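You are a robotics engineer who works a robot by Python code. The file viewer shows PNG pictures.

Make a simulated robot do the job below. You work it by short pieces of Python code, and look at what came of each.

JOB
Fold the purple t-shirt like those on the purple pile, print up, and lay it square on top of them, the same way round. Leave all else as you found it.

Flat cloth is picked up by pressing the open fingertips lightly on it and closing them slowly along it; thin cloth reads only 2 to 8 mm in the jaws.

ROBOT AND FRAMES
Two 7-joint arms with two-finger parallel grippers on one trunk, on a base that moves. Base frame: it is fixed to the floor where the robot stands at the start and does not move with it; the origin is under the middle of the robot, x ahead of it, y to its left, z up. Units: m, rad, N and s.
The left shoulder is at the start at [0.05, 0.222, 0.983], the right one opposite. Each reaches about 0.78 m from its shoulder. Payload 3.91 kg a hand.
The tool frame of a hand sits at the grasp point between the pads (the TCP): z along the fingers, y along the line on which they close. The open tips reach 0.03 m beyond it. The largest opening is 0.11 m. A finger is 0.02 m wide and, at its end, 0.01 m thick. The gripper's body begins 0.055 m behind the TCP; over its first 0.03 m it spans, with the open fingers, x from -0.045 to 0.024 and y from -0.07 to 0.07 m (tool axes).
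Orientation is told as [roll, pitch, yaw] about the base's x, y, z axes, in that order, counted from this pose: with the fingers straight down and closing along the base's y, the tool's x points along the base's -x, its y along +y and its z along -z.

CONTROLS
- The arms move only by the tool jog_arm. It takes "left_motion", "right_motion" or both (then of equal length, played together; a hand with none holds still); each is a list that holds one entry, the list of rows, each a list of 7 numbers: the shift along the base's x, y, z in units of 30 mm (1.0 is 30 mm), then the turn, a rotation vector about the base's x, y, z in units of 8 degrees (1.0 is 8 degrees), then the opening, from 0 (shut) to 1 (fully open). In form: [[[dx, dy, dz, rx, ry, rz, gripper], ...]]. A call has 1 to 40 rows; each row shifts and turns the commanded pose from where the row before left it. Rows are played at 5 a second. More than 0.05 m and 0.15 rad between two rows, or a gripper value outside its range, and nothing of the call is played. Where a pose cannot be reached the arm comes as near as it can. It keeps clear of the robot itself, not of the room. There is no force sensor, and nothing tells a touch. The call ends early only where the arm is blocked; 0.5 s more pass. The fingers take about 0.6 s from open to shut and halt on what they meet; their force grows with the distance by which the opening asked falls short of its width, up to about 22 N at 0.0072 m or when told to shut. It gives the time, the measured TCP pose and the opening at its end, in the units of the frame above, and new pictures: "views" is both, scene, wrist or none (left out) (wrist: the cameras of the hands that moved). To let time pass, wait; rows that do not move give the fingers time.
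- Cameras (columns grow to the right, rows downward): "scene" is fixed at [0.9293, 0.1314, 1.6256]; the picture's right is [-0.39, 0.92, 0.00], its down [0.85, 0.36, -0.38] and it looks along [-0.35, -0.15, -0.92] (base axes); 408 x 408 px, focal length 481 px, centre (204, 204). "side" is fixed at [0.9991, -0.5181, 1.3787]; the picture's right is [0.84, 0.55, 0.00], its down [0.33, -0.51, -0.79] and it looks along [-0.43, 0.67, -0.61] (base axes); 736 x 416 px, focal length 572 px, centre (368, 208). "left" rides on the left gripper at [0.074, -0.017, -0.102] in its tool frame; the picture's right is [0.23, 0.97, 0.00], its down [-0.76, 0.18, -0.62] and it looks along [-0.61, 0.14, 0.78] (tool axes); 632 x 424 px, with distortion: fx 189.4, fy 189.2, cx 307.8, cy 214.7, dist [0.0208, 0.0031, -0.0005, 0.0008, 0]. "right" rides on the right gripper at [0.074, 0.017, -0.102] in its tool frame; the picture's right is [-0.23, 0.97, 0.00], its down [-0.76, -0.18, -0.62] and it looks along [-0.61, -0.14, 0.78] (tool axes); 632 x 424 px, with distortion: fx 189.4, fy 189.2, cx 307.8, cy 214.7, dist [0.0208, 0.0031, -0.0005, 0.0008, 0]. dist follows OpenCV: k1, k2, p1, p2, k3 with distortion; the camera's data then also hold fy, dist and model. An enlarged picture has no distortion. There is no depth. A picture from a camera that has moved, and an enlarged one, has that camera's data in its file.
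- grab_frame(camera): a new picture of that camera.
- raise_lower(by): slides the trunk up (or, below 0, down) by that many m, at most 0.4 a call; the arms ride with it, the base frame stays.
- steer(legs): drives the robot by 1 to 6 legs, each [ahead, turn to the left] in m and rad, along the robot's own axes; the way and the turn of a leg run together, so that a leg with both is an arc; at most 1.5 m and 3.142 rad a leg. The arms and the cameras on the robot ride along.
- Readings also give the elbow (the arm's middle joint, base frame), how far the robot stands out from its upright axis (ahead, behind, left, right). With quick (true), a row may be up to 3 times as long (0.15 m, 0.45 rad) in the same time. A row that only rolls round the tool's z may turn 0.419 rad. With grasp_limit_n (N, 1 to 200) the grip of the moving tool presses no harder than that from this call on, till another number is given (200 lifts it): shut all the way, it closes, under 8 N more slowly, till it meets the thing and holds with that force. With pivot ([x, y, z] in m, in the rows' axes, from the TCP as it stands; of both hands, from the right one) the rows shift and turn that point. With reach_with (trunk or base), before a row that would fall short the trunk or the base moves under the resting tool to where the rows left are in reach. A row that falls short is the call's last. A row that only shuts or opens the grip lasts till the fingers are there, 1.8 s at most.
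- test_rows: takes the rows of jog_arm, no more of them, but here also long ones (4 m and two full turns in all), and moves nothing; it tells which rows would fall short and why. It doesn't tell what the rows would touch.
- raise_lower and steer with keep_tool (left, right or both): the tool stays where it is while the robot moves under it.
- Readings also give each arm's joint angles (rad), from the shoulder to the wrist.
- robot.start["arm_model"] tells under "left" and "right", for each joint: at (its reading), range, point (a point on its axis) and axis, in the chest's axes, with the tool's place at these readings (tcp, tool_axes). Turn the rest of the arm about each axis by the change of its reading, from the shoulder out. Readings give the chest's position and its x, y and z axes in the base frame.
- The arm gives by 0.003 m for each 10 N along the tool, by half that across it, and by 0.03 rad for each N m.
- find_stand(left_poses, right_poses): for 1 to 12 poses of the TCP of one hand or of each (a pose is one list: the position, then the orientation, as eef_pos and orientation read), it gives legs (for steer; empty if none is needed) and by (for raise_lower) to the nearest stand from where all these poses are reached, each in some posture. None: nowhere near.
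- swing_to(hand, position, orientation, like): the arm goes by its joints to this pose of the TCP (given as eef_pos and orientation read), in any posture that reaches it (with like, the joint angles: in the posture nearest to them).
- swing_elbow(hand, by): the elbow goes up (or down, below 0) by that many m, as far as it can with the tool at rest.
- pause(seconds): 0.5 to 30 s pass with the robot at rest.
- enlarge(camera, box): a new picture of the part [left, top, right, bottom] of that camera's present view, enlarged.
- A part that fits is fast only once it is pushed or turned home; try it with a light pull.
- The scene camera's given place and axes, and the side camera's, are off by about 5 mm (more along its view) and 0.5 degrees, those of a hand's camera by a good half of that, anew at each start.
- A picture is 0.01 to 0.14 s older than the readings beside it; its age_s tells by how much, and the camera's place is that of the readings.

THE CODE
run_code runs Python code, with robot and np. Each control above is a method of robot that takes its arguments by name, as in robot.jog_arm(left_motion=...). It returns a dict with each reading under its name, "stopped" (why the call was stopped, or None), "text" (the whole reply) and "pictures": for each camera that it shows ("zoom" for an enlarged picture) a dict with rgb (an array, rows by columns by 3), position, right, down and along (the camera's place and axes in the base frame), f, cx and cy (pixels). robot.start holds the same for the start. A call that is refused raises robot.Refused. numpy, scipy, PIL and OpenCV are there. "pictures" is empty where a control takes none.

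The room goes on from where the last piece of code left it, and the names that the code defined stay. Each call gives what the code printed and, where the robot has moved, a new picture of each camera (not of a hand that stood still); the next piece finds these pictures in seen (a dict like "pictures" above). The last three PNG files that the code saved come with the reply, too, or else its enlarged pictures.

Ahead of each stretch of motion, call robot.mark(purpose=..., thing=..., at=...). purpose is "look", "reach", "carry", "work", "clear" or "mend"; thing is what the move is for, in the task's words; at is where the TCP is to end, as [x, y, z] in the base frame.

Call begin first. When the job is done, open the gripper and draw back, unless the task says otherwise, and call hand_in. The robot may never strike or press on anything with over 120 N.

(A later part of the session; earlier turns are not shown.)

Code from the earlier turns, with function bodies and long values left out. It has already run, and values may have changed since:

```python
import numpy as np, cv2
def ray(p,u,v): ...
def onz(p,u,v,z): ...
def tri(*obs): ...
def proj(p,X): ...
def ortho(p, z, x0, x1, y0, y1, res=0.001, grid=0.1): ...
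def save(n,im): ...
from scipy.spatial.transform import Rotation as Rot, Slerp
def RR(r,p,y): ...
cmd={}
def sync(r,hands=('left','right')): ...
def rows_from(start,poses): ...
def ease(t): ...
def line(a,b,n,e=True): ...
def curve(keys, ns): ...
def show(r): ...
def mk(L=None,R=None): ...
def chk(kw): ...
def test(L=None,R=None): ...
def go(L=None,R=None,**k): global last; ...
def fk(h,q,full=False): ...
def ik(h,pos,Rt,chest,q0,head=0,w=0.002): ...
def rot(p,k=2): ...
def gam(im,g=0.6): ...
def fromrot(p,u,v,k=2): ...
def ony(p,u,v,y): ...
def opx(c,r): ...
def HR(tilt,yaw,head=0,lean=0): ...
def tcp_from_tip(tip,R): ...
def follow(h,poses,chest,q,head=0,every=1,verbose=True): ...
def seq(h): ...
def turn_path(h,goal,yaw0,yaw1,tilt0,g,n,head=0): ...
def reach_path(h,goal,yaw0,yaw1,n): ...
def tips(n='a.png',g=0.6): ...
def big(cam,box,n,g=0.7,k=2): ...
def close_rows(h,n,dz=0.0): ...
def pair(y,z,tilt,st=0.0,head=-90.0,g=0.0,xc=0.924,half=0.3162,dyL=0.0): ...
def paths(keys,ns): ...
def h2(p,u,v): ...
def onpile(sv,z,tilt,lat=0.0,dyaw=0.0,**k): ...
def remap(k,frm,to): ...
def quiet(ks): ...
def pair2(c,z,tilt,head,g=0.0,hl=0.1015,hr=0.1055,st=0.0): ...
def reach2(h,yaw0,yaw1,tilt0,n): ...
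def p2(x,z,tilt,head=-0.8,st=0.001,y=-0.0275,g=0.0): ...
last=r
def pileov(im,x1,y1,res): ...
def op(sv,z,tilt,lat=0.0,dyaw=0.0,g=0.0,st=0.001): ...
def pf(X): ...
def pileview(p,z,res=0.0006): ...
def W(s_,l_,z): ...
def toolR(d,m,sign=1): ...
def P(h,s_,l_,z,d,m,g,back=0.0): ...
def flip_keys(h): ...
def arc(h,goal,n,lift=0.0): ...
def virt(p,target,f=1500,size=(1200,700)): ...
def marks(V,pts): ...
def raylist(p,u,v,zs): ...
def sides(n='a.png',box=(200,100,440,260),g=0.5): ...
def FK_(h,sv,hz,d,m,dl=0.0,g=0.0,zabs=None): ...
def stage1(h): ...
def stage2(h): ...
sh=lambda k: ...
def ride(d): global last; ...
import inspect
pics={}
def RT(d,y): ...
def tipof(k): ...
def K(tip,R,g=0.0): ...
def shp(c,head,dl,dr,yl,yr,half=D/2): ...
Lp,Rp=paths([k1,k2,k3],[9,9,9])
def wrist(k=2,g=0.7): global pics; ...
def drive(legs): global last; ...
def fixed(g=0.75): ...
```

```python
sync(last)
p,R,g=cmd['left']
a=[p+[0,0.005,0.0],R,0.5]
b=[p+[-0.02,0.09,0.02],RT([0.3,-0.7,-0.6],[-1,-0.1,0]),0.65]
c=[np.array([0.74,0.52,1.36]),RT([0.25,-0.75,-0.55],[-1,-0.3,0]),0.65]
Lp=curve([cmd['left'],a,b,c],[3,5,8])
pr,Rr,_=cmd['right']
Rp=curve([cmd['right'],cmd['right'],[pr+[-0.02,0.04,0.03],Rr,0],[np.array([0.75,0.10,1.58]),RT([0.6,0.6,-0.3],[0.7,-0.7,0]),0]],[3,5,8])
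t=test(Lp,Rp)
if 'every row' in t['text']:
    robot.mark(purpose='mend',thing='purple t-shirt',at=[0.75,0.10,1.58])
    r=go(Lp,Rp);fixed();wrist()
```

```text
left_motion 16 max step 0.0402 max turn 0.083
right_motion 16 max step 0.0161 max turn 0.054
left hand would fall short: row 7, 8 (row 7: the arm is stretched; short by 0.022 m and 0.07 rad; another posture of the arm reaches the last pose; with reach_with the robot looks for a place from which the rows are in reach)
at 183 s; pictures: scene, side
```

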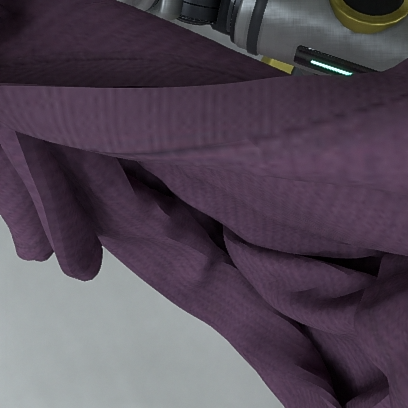

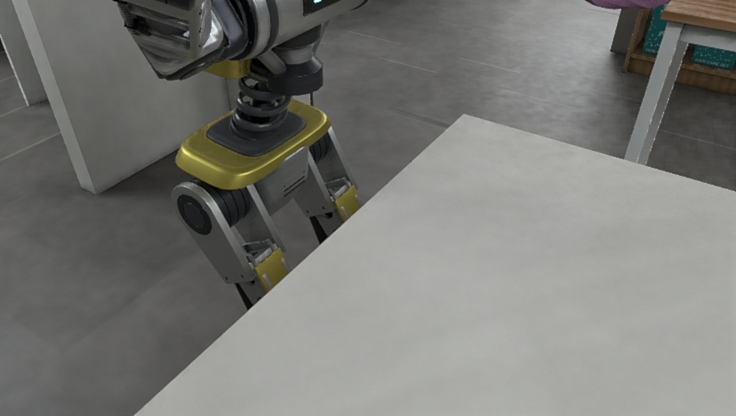

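```python
b=[p+[-0.03,0.09,-0.03],RT([0.33,-0.8,-0.45],[-1,-0.1,0]),0.65]
c=[np.array([0.74,0.52,1.30]),RT([0.25,-0.75,-0.55],[-1,-0.3,0]),0.65]
Lp=curve([cmd['left'],a,b,c],[3,5,9])
Rp=curve([cmd['right'],cmd['right'],[pr+[-0.02,0.03,0.02],Rr,0],[np.array([0.75,0.10,1.58]),RT([0.6,0.6,-0.3],[0.7,-0.7,0]),0]],[3,5,9])
t=test(Lp,Rp)
if 'every row' in t['text']:
    robot.mark(purpose='mend',thing='purple t-shirt',at=[0.75,0.10,1.58])
    r=go(Lp,Rp);fixed();wrist()
```

```text
left_motion 17 max step 0.0317 max turn 0.044
right_motion 17 max step 0.0172 max turn 0.048
every row is in reach
t 186.6 stopped None
left [0.7371, 0.5198, 1.2991] [ -1.4  55.3 106.9] gap 0.0716 q [2.08, 1.363, -1.155, 1.381, -0.705, 1.862, -0.66] elb [0.5119, 0.6505, 1.1816]
right [0.7461, 0.0995, 1.5789] [  -0.2   70.6 -135.4] gap 0.0038 q [2.574, 0.29, -1.033, 0.925, -1.358, 1.485, 0.298] elb [0.5878, -0.1512, 1.3852]
base [0.392, 0.1415, -0.004] chest [0.393, 0.1408, 1.134] [-0.375, 0.107] [0.396, 0.293, 0.583, 0.365]
at 191 s; pictures: scene, right, left, side, si.png, l.png, r.png
```

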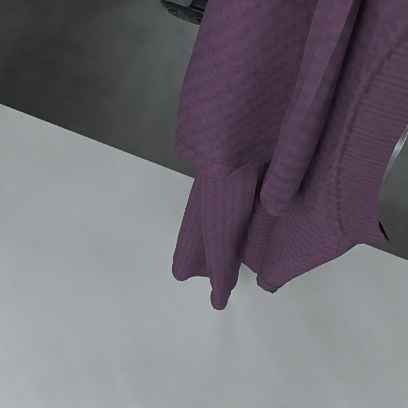

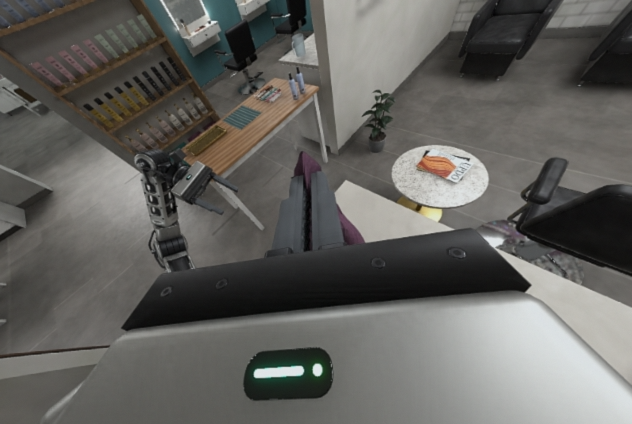

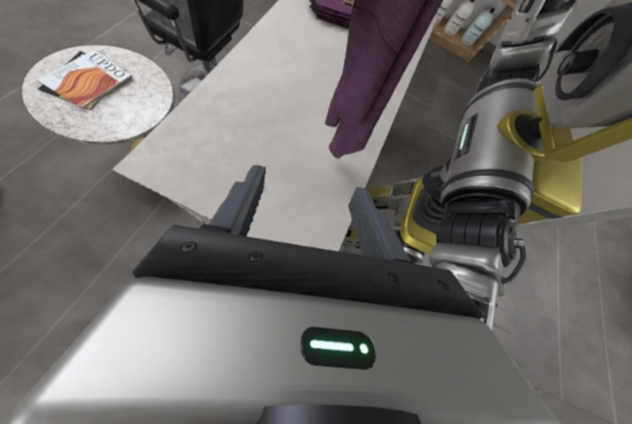

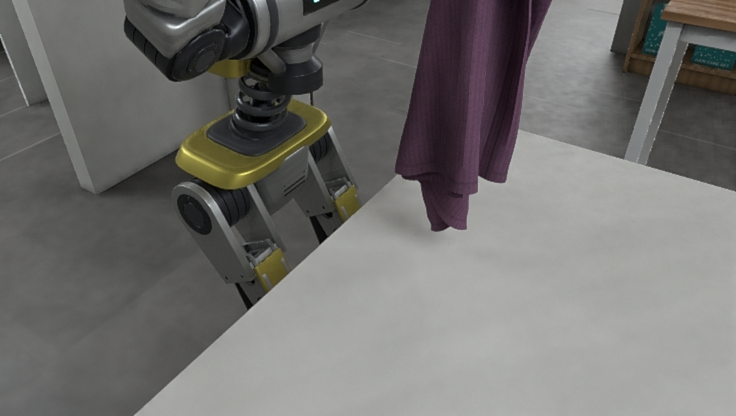

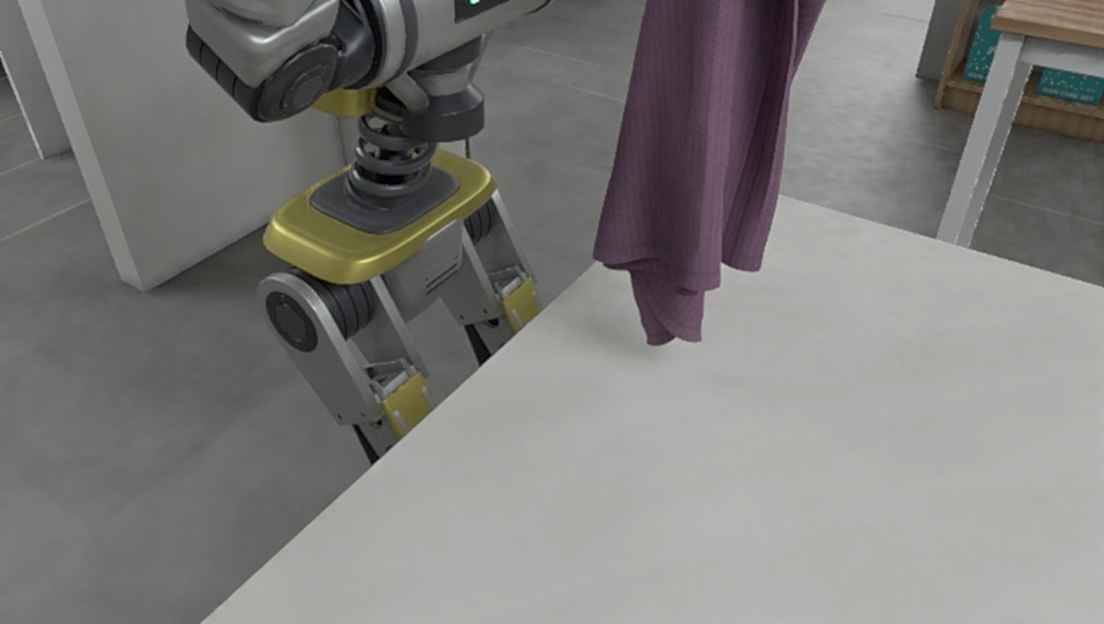

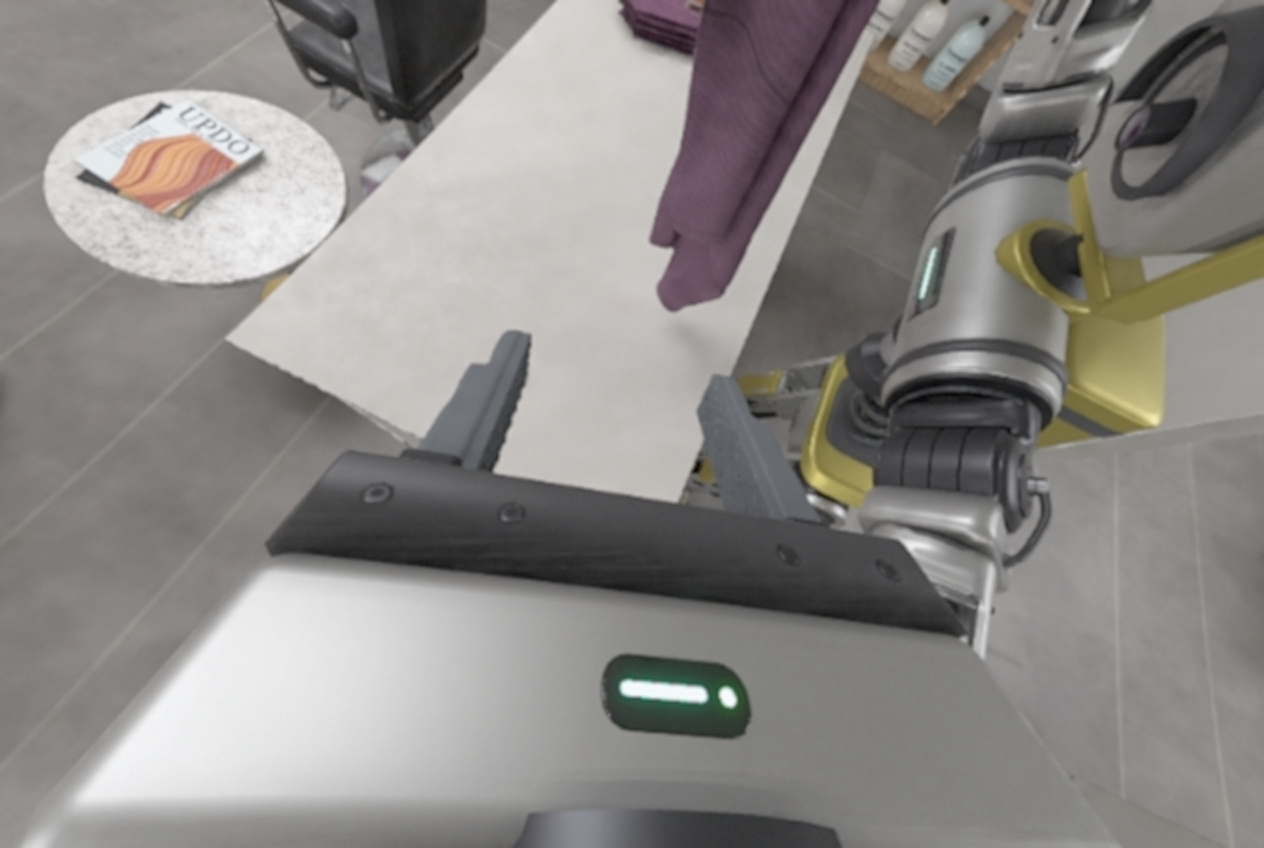

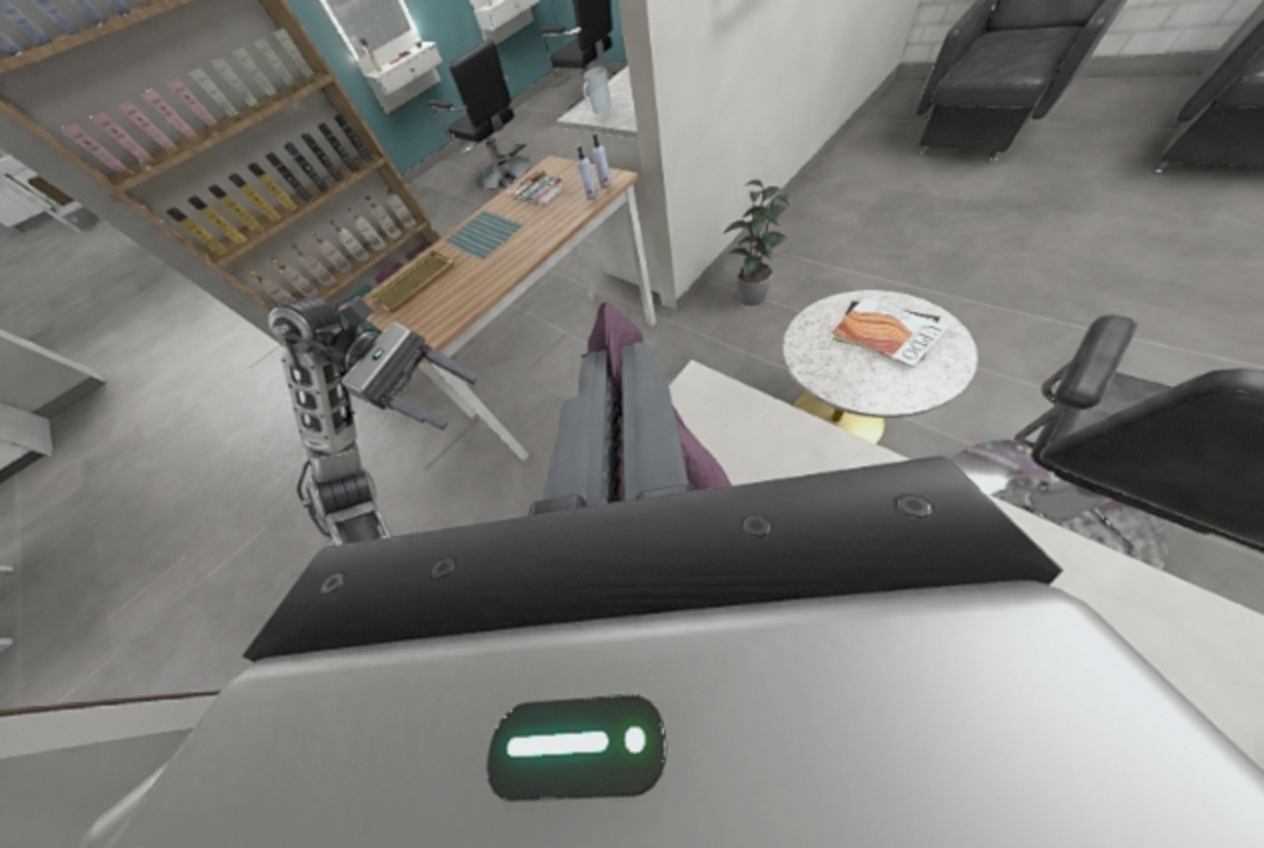

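```python
zs=big('side',[370,110,550,250],'a.png',0.6,1.6)
zc=big('scene',[150,150,330,330],'b.png',0.6,2.4)
zl=big('left',[290,60,410,170],'c.png',0.6,2)
print(zs['rgb'].shape,zc['rgb'].shape,zl['rgb'].shape)
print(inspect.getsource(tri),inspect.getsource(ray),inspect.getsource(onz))
```

```text
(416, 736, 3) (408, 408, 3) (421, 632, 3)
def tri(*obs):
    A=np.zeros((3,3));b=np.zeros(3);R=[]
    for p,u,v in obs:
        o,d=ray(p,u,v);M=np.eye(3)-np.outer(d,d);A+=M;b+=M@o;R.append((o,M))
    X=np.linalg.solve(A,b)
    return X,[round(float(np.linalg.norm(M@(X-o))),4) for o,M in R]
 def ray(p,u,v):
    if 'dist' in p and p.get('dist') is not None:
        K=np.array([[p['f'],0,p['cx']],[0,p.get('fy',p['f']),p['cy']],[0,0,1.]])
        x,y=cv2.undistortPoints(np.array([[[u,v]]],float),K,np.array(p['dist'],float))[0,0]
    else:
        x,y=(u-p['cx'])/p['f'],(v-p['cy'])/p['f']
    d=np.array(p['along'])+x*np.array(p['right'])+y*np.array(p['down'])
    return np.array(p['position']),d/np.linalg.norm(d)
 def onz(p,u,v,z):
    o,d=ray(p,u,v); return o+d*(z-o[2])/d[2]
at 191 s; pictures: a.png, b.png, c.png
```

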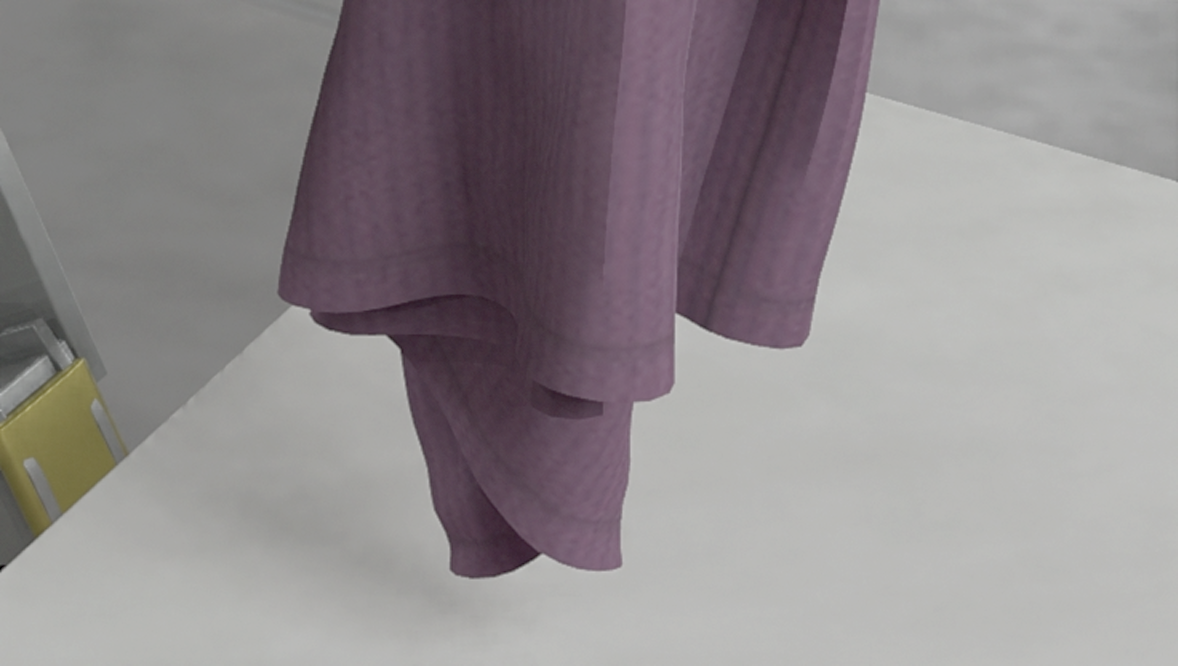

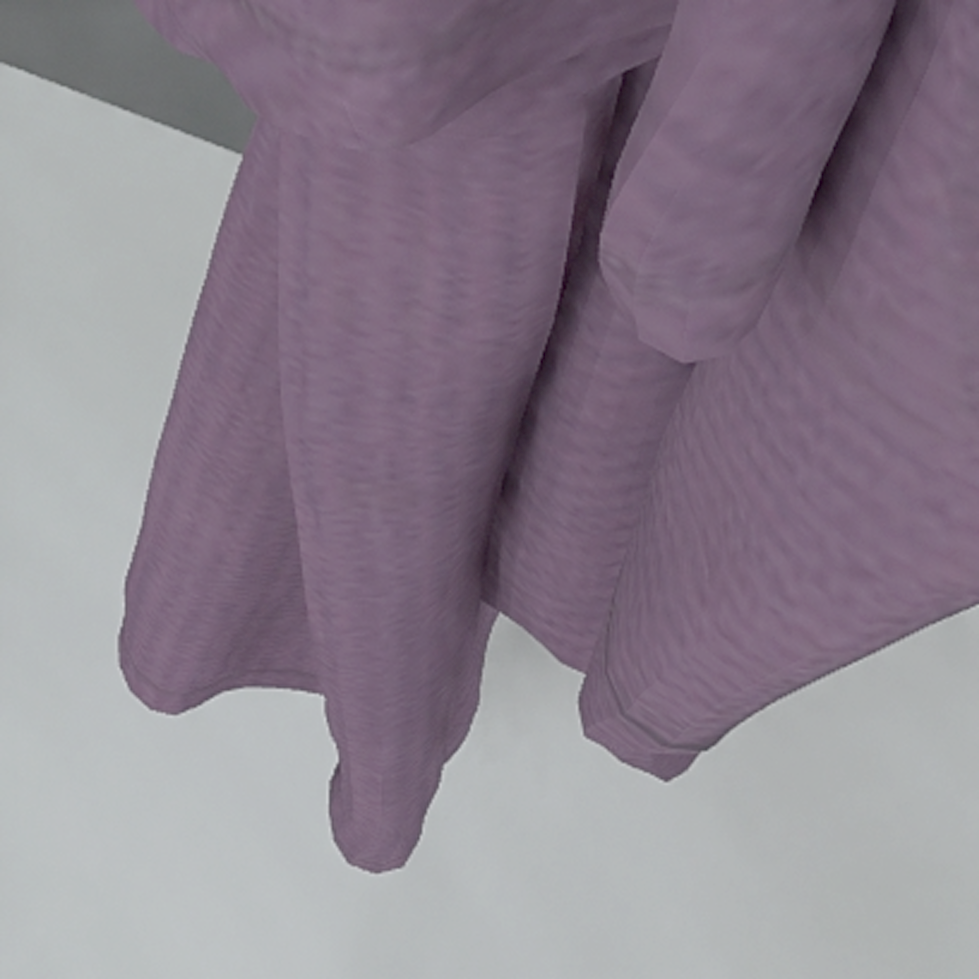

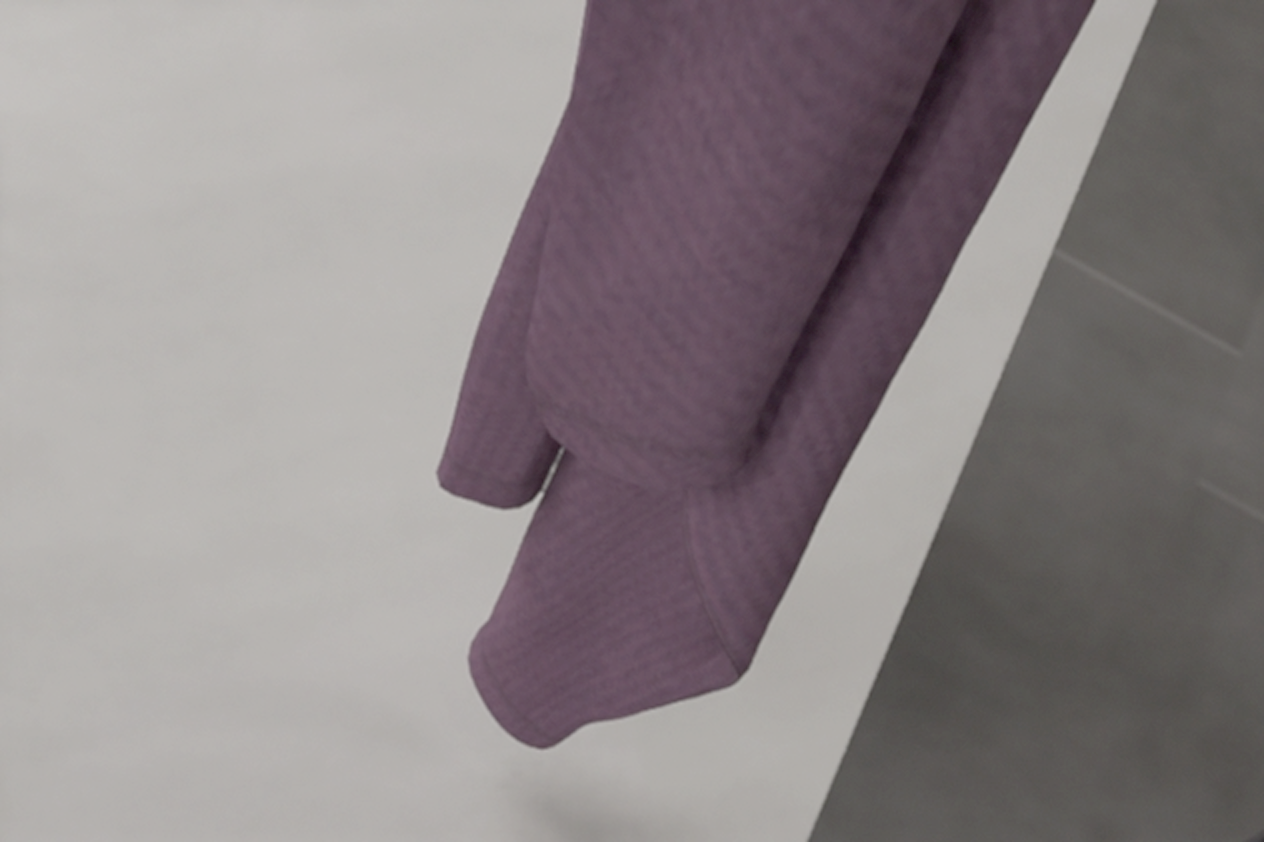

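```python
print('tip',tri((zs,805/1.6,345/1.6),(zc,665/2.4,778/2.4)))
print('tip3',tri((zs,805/1.6,345/1.6),(zc,665/2.4,778/2.4),(zl,545/2,430/2)))
print('mid pleat',tri((zs,655/1.6,398/1.6),(zc,378/2.4,870/2.4),(zl,480/2,503/2)))
print('left pleat',tri((zs,290/1.6,300/1.6),(zc,150/2.4,705/2.4)))
print('lowest',tri((zs,470/1.6,575/1.6),(zl,540/2,745/2)),tri((zs,610/1.6,570/1.6),(zl,480/2,660/2)))
# seam ray drawn in other views
o,d=ray(zs,708/1.6,332/1.6)
for z in (0.96,0.95,0.94,0.93,0.92,0.91,0.90):
    X=o+d*(z-o[2])/d[2];print(z,X.round(3),(proj(zc,X[None])*2.4).round(0),(proj(zl,X[None])*2).round(0))
zc2=big('scene',[230,230,300,300],'b.png',0.6,2.4)
zs2=big('side',[465,120,535,190],'a.png',0.6,2)
zl2=big('left',[325,0,435,130],'c.png',0.6,2)
```

```text
tip (array([0.7693, 0.1681, 0.9039]), [0.0228, 0.0228])
tip3 (array([0.7812, 0.1288, 0.9647]), [0.0406, 0.0387, 0.0322])
mid pleat (array([0.7885, 0.0946, 0.921 ]), [0.014, 0.0168, 0.0044])
left pleat (array([0.7493, 0.0167, 0.968 ]), [0.0488, 0.0488])
lowest (array([0.7155, 0.104 , 0.8187]), [0.0008, 0.0008]) (array([0.7618, 0.0994, 0.8458]), [0.0031, 0.0031])
0.96 [0.793 0.074 0.96 ] [[295. 762.]] [[509. 401.]]
0.95 [0.789 0.088 0.95 ] [[353. 774.]] [[498. 450.]]
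0.94 [0.784 0.102 0.94 ] [[409. 786.]] [[488. 497.]]
0.93 [0.779 0.117 0.93 ] [[463. 798.]] [[479. 544.]]
0.92 [0.774 0.131 0.92 ] [[516. 809.]] [[469. 591.]]
0.91 [0.769 0.145 0.91 ] [[568. 820.]] [[459. 636.]]
0.9 [0.764 0.159 0.9  ] [[619. 831.]] [[450. 681.]]
at 191 s; pictures: b.png, a.png, c.png
```

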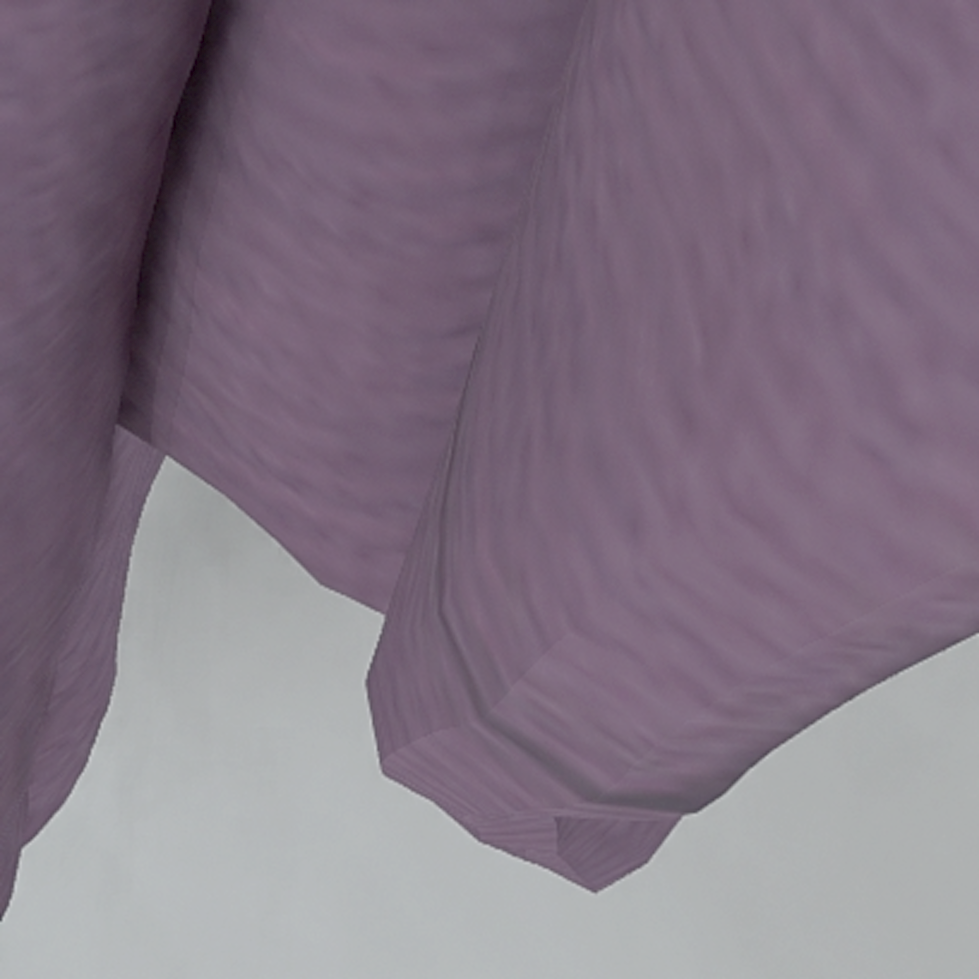

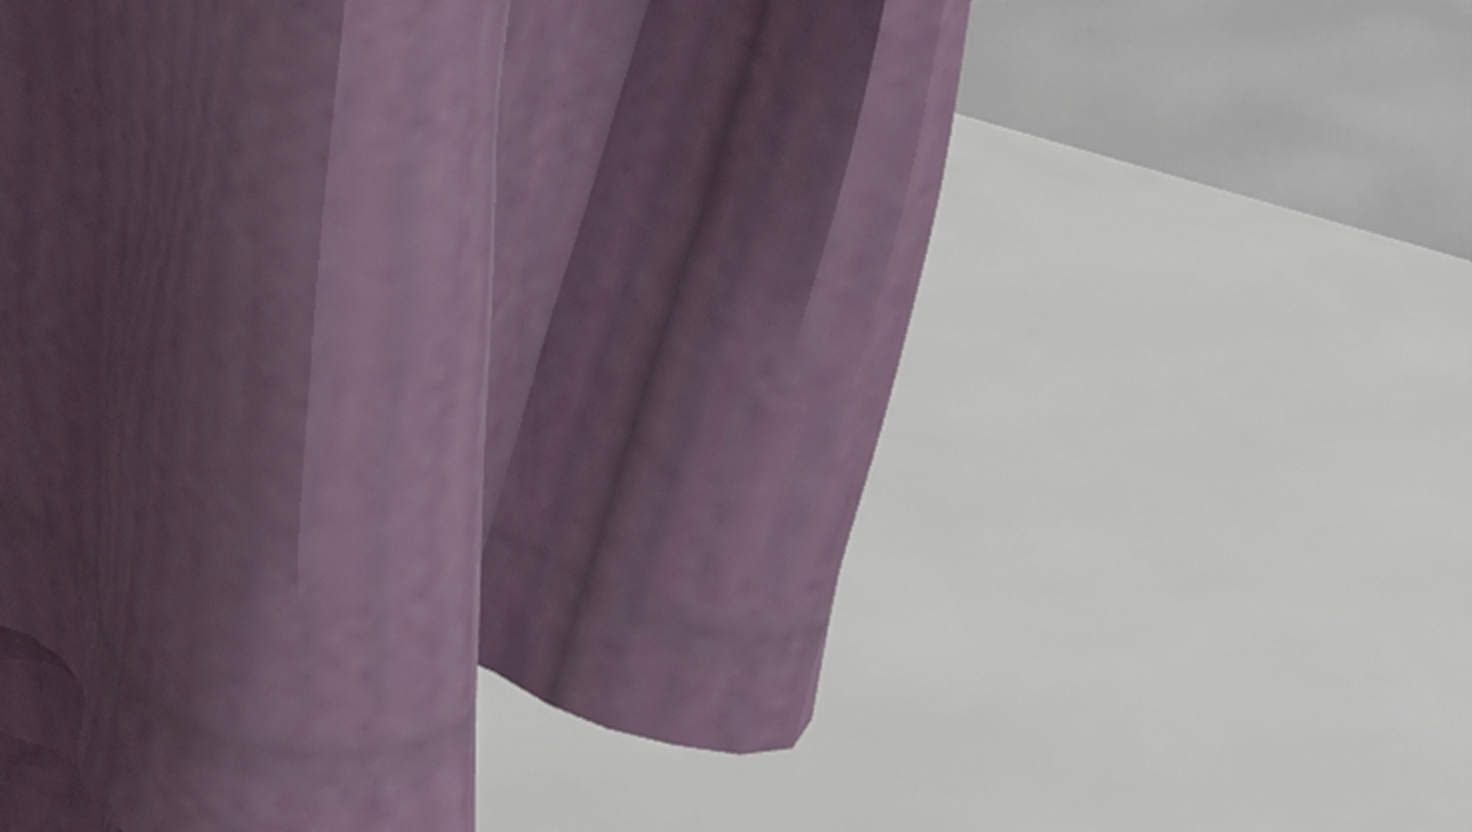

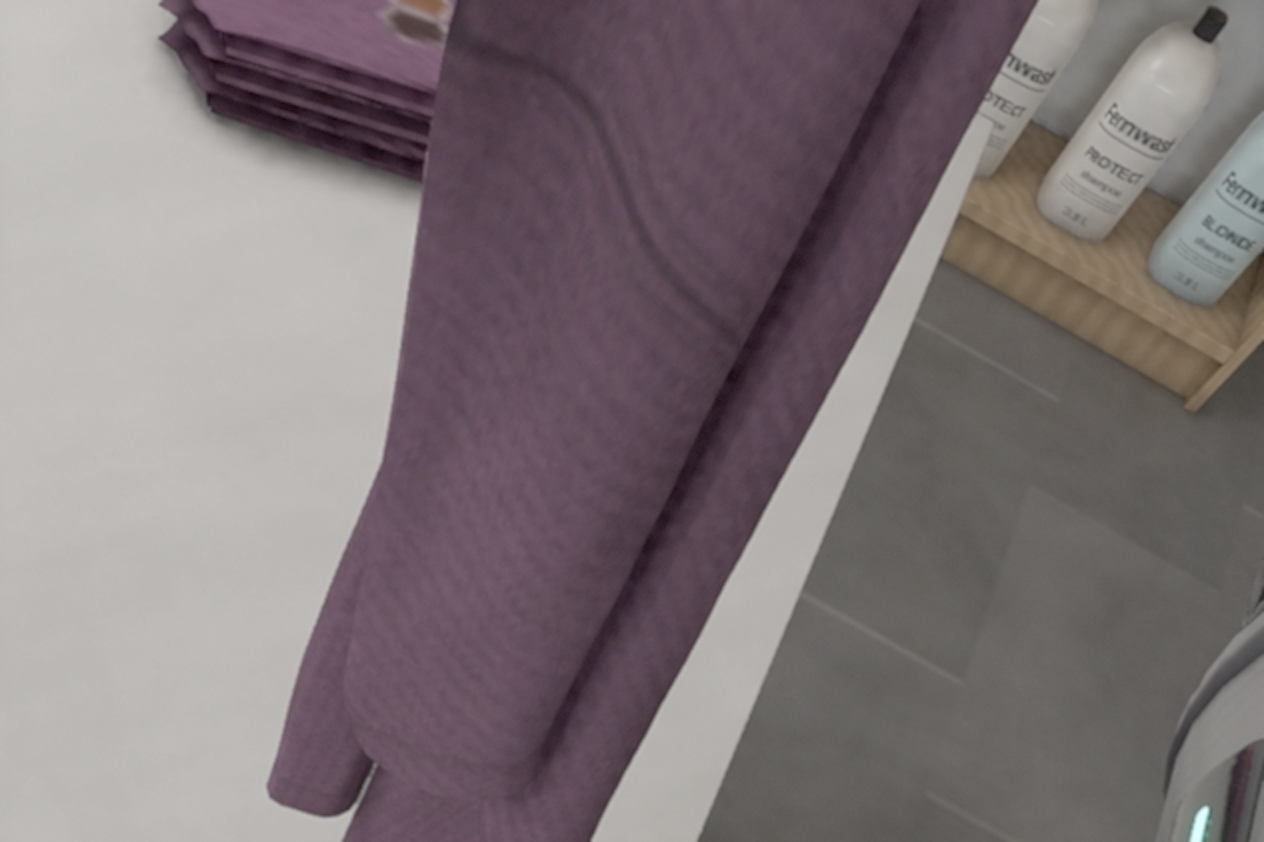

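```python
print('B pleat tip',tri((zs,805/1.6,345/1.6),(zc,378/2.4,870/2.4),(zl,441/2,482/2)))
print('mid pleat',tri((zs,660/1.6,396/1.6),(zc,160/2.4,712/2.4)))
zc2=big('scene',[190,240,260,310],'b.png',0.6,2.4)
zs3=big('side',[400,0,600,200],'a.png',0.6,2)
zl2=big('left',[322,85,362,130],'c.png',0.6,2)
```

```text
B pleat tip (array([0.807 , 0.106 , 0.9412]), [0.004, 0.0027, 0.0039])
mid pleat (array([0.7957, 0.0372, 0.962 ]), [0.0002, 0.0002])
at 191 s; pictures: b.png, a.png, c.png
```

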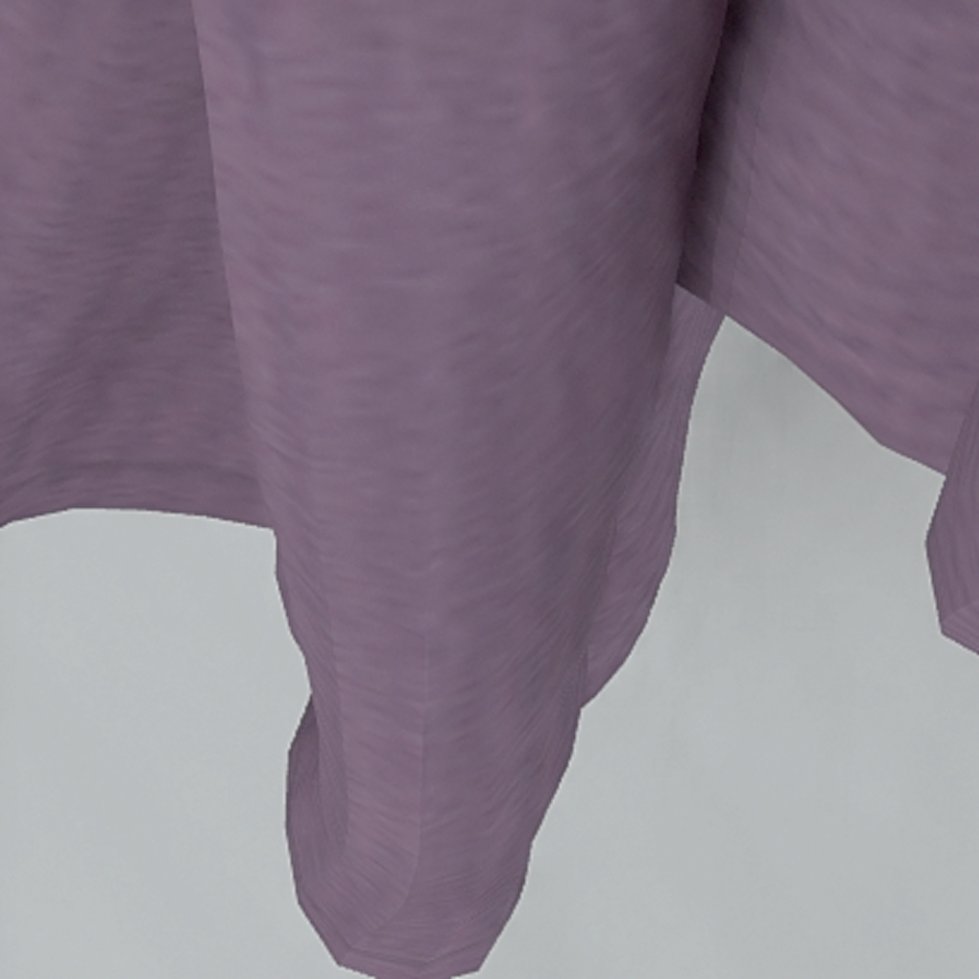

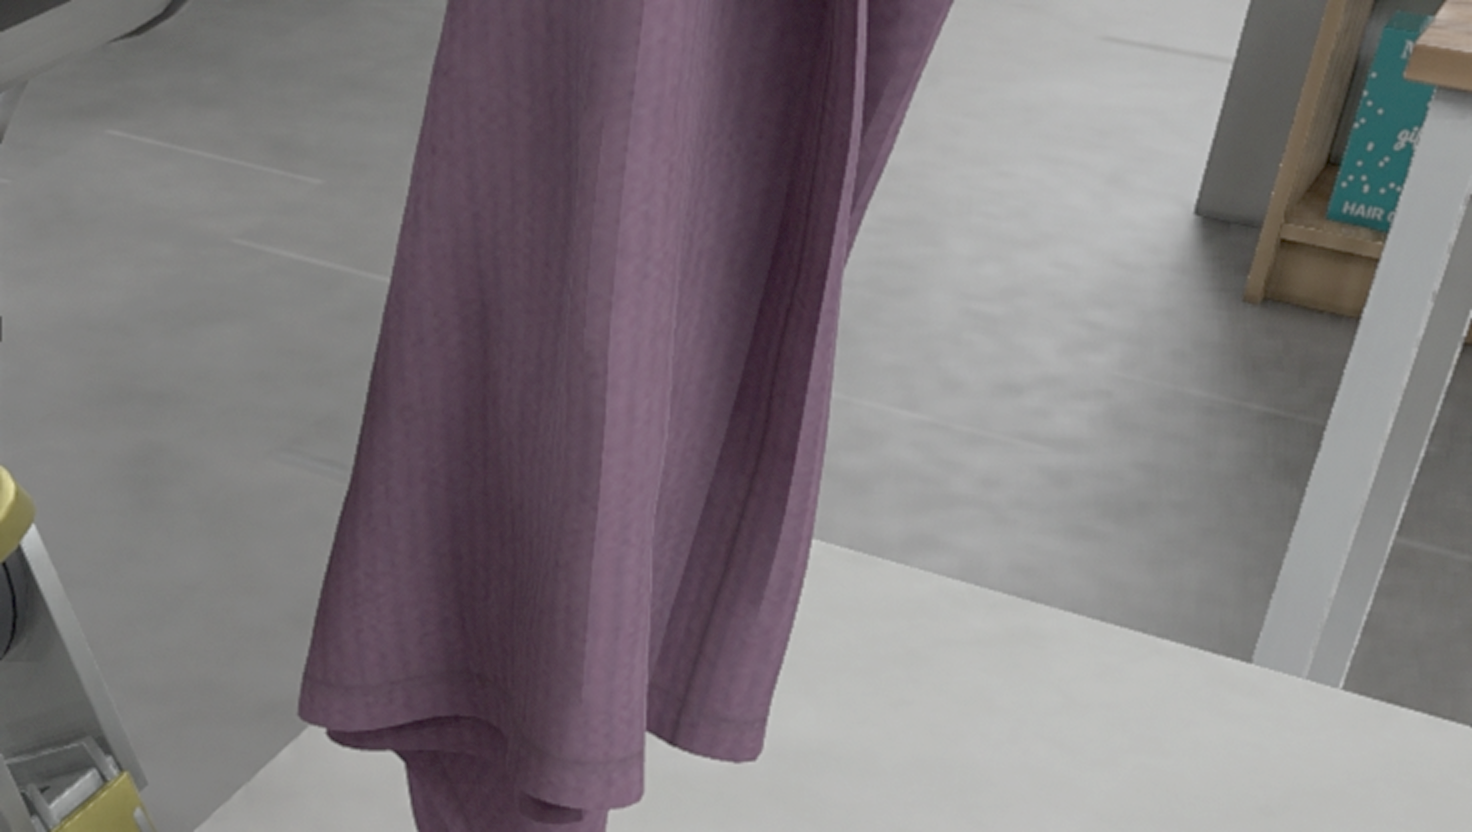

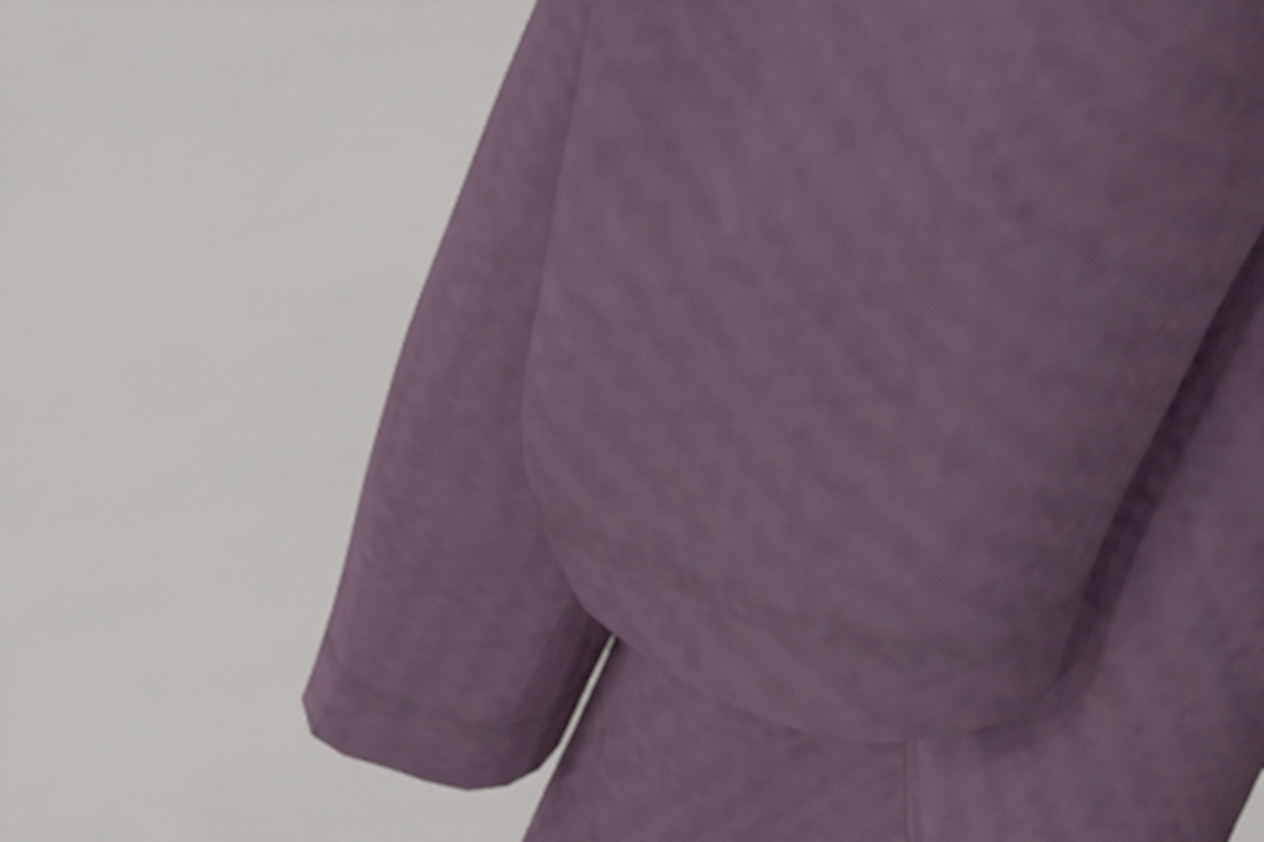

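```python
for uv in [(122,660),(160,712),(215,692),(260,686),(325,694),(330,790),(345,850),(378,870),(410,860),(440,770)]:
    print(uv,onz(zc,uv[0]/2.4,uv[1]/2.4,0.955).round(3))
for uv in [(282,295),(330,308),(400,302),(460,294),(510,315),(535,380),(600,398),(640,402),(673,385)]:
    print('side',uv,onz(zs,uv[0]/1.6,uv[1]/1.6,0.958).round(3))
am=robot.start['arm_model'];print([j['range'] for j in am['left']['joints']] if 'joints' in am['left'] else am['left'])
```

```text
(122, 660) [0.785 0.021 0.955]
(160, 712) [0.794 0.036 0.955]
(215, 692) [0.784 0.047 0.955]
(260, 686) [0.778 0.057 0.955]
(325, 694) [0.773 0.074 0.955]
(330, 790) [0.796 0.085 0.955]
(345, 850) [0.808 0.094 0.955]
(378, 870) [0.81  0.104 0.955]
(410, 860) [0.804 0.11  0.955]
(440, 770) [0.78  0.109 0.955]
side (282, 295) [0.686 0.029 0.958]
side (330, 308) [0.7   0.031 0.958]
side (400, 302) [0.715 0.044 0.958]
side (460, 294) [0.727 0.057 0.958]
side (510, 315) [0.743 0.055 0.958]
side (535, 380) [0.763 0.031 0.958]
side (600, 398) [0.781 0.033 0.958]
side (640, 402) [0.791 0.037 0.958]
side (673, 385) [0.795 0.049 0.958]
{'at': [1.93889, 0.55641, -1.27235, 1.69716, -1.16413, 1.99753, -1.86209], 'range': [[-1.15192, 2.96706], [-0.40143, 2.56563], [-2.56563, 2.56563], [0.03491, 2.51327], [-2.86234, 2.86234], [-2.00713, 2.00713], [-3.00197, 3.00197]], 'point': [[0.05, 0.1578, 0.0], [0.05, 0.2222, 0.0], [0.1207, 0.2694, 0.0273], [0.2931, 0.3632, 0.1], [0.3339, 0.2913, 0.1454], [0.3853, 0.1206, 0.2264], [0.3853, 0.1206, 0.1714]], 'axis': [[0.0, -1.0, 0.0], [-0.3598, 0.0, 0.933], [-0.7923, -0.5282, -0.3055], [0.4888, -0.2497, -0.8359], [-0.2624, 0.8717, -0.4139], [0.9575, 0.2885, 0.0006], [-0.0005, -0.0002, 1.0]], 'slides': [False, False, False, False, False, False, False], 'tcp': [0.3854, 0.1206, 0.0364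], 'tool_axes': [[-1.0, -0.0014, -0.0005], [-0.0014, 1.0, 0.0002], [0.0005, 0.0002, -1.0]]}
at 191 s; pictures: none, as the robot has not moved
```

```python
robot.mark(purpose='mend',thing='purple t-shirt',at=[0.32,0.39,1.58])
r=drive([[-0.11*np.pi/2,np.pi/2+0.004]])
sync(r);cmd['right'][2]=0.0
def BF():
    x,y,h=last['robot x, y, heading'];return np.array([x,y,0.]),Rot.from_euler('z',h)
def b2w(p,R,g):
    o,Z=BF();return [o+Z.apply(p),Z*R,g]
def w2b(k):
    o,Z=BF();return [Z.inv().apply(k[0]-o),Z.inv()*k[1],k[2]]
for h in cmd: k=w2b(cmd[h]);print(h,k[0].round(3),k[1].as_euler('xyz',degrees=True).round(0))
```

```text
t 195.0 stopped None
left [-0.1078, 0.3649, 1.3] [  -1.3   55.2 -161.2] gap 0.0716 q [2.082, 1.358, -1.155, 1.375, -0.709, 1.868, -0.66] elb [-0.231, 0.1354, 1.1799]
right [0.3125, 0.3869, 1.5805] [  0.2  70.5 -43.3] gap 0.0039 q [2.576, 0.286, -1.037, 0.92, -1.36, 1.489, 0.295] elb [0.5666, 0.2345, 1.3859]
base [0.2818, 0.03, 1.595] chest [0.2835, 0.0301, 1.1337] [-0.376, 0.106] [0.397, 0.293, 0.584, 0.363]
left cmd-meas [0.0014 0.0023 0.    ]
right cmd-meas [ 0.0007  0.0021 -0.0005]
left [0.344 0.381 1.3  ] [ -1.  55. 107.]
right [ 0.356 -0.039  1.58 ] [   0.   71. -135.]
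at 195 s; pictures: scene, right, left, side
```

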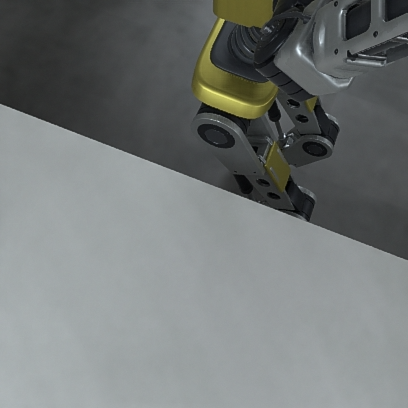

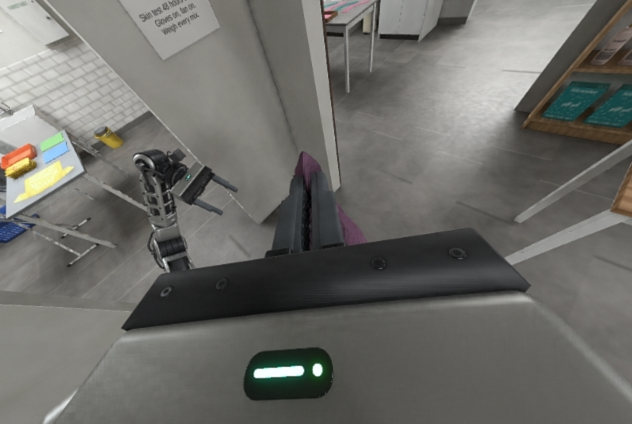

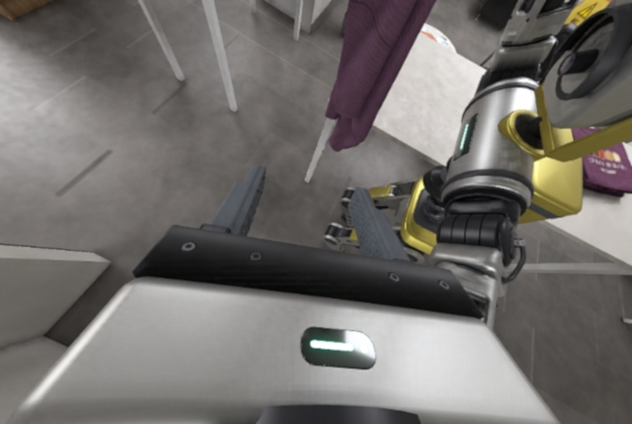

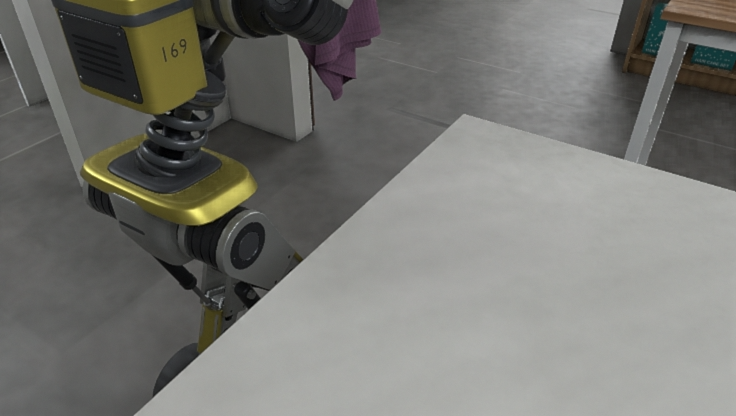

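```python
def Rr_(th,tin,lean): return Rot.from_euler('z',th,degrees=True)*Rot.from_euler('y',tin,degrees=True)*Rot.from_euler('x',lean,degrees=True)
def Kb(tip,R,g=0.0):
    k=K(tip,R,g);return b2w(*k)
def Rl_(al,t=75):
    a=np.radians(al);t=np.radians(t);return RT([np.cos(a)*np.sin(t),np.sin(a)*np.sin(t),-np.cos(t)],[np.sin(a),-np.cos(a),0])
print(Rr_(-310,10,-35).apply([0,0,-1]))
kr=[Kb([0.41,-0.06,1.50],Rr_(-180,50,-15)),Kb([0.44,-0.09,1.41],Rr_(-245,25,-30)),Kb([0.46,-0.10,1.36],Rr_(-312,10,-38))]
kl=[Kb([0.36,0.34,1.12],Rl_(-70,55),0.6),Kb([0.36,0.24,0.92],Rl_(-58,65),0.5),Kb([0.36,0.10,0.79],Rl_(-50,72),0.45)]
Rp=curve([cmd['right']]+kr,[9,10,12]);Lp=curve([cmd['left']]+kl,[9,10,12])
t=test(Lp,Rp)
ch=last['chest position'];hd=last['robot x, y, heading'][2]
q=follow('right',Rp,ch,np.array(last['right_joint angles']),hd,5)
q=follow('left',Lp,ch,np.array(last['left_joint angles']),hd,5)
g1=Kb([0.44,-0.03,0.765],Rl_(-40,75),0.45)
t=test(curve([cmd['left']]+kl+[g1],[9,10,12,6]),curve([cmd['right']]+kr+[kr[-1]],[9,10,12,6]))
```

```text
[ 0.348  -0.4777 -0.8067]
left_motion 31 max step 0.025 max turn 0.027
right_motion 31 max step 0.0104 max turn 0.107
every row is in reach
0 [0.316 0.391 1.574] [ 2.59  0.28 -1.06  0.91 -1.37  1.52  0.35] 0.0 elbow [ 0.19 -0.29  1.39]
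5 [0.332 0.409 1.541] [ 2.63  0.24 -1.19  0.89 -1.43  1.69  0.59] 0.0 elbow [ 0.19 -0.28  1.39]
10 [0.345 0.427 1.502] [ 2.63  0.21 -1.31  0.91 -1.47  1.82  0.95] 0.0 elbow [ 0.19 -0.27  1.39]
15 [0.356 0.444 1.455] [ 2.6   0.2  -1.41  0.99 -1.49  1.91  1.49] 0.0 elbow [ 0.2  -0.26  1.39]
20 [0.358 0.459 1.422] [ 2.57  0.14 -1.5   0.96 -1.5   2.    1.96] 0.0 elbow [ 0.21 -0.24  1.38]
25 [0.357 0.471 1.398] [ 2.61  0.04 -1.76  0.9  -1.41  2.01  2.38] 0.0 elbow [ 0.2  -0.21  1.39]
30 [0.355 0.481 1.383] [ 2.66 -0.19 -2.24  0.65 -1.06  2.01  2.66] 0.0 elbow [ 0.19 -0.15  1.39]
0 [-0.108  0.366  1.283] [ 2.05  1.4  -1.17  1.42 -0.7   1.83 -0.69] 0.0 elbow [0.11 0.51 1.17]
5 [-0.099  0.372  1.194] [ 1.89  1.6  -1.3   1.67 -0.67  1.61 -0.87] 0.0 elbow [0.06 0.52 1.14]
10 [-0.078  0.372  1.096] [ 1.76  1.77 -1.51  1.9  -0.67  1.29 -1.06] 0.0 elbow [0.01 0.52 1.13]
15 [-0.025  0.37   0.986] [ 1.64  1.84 -1.84  2.13 -0.66  0.79 -1.3 ] 0.0 elbow [-0.01  0.51  1.12]
20 [0.032 0.369 0.904] [ 1.7   1.69 -2.3   2.2  -0.33  0.34 -1.8 ] 0.0 elbow [0.03 0.52 1.12]
25 [0.09  0.369 0.842] [ 0.19  1.37 -1.02  2.16  0.72  0.15 -3.  ] 0.0002 elbow [0.07 0.51 1.06]
30 [0.152 0.369 0.799] [-0.12  0.98 -0.74  2.09  0.45 -0.02 -3.  ] 0.0 elbow [0.04 0.46 0.96]
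left_motion 37 max step 0.0311 max turn 0.03
right_motion 37 max step 0.0104 max turn 0.107
every row is in reach
at 198 s; pictures: scene, side
```

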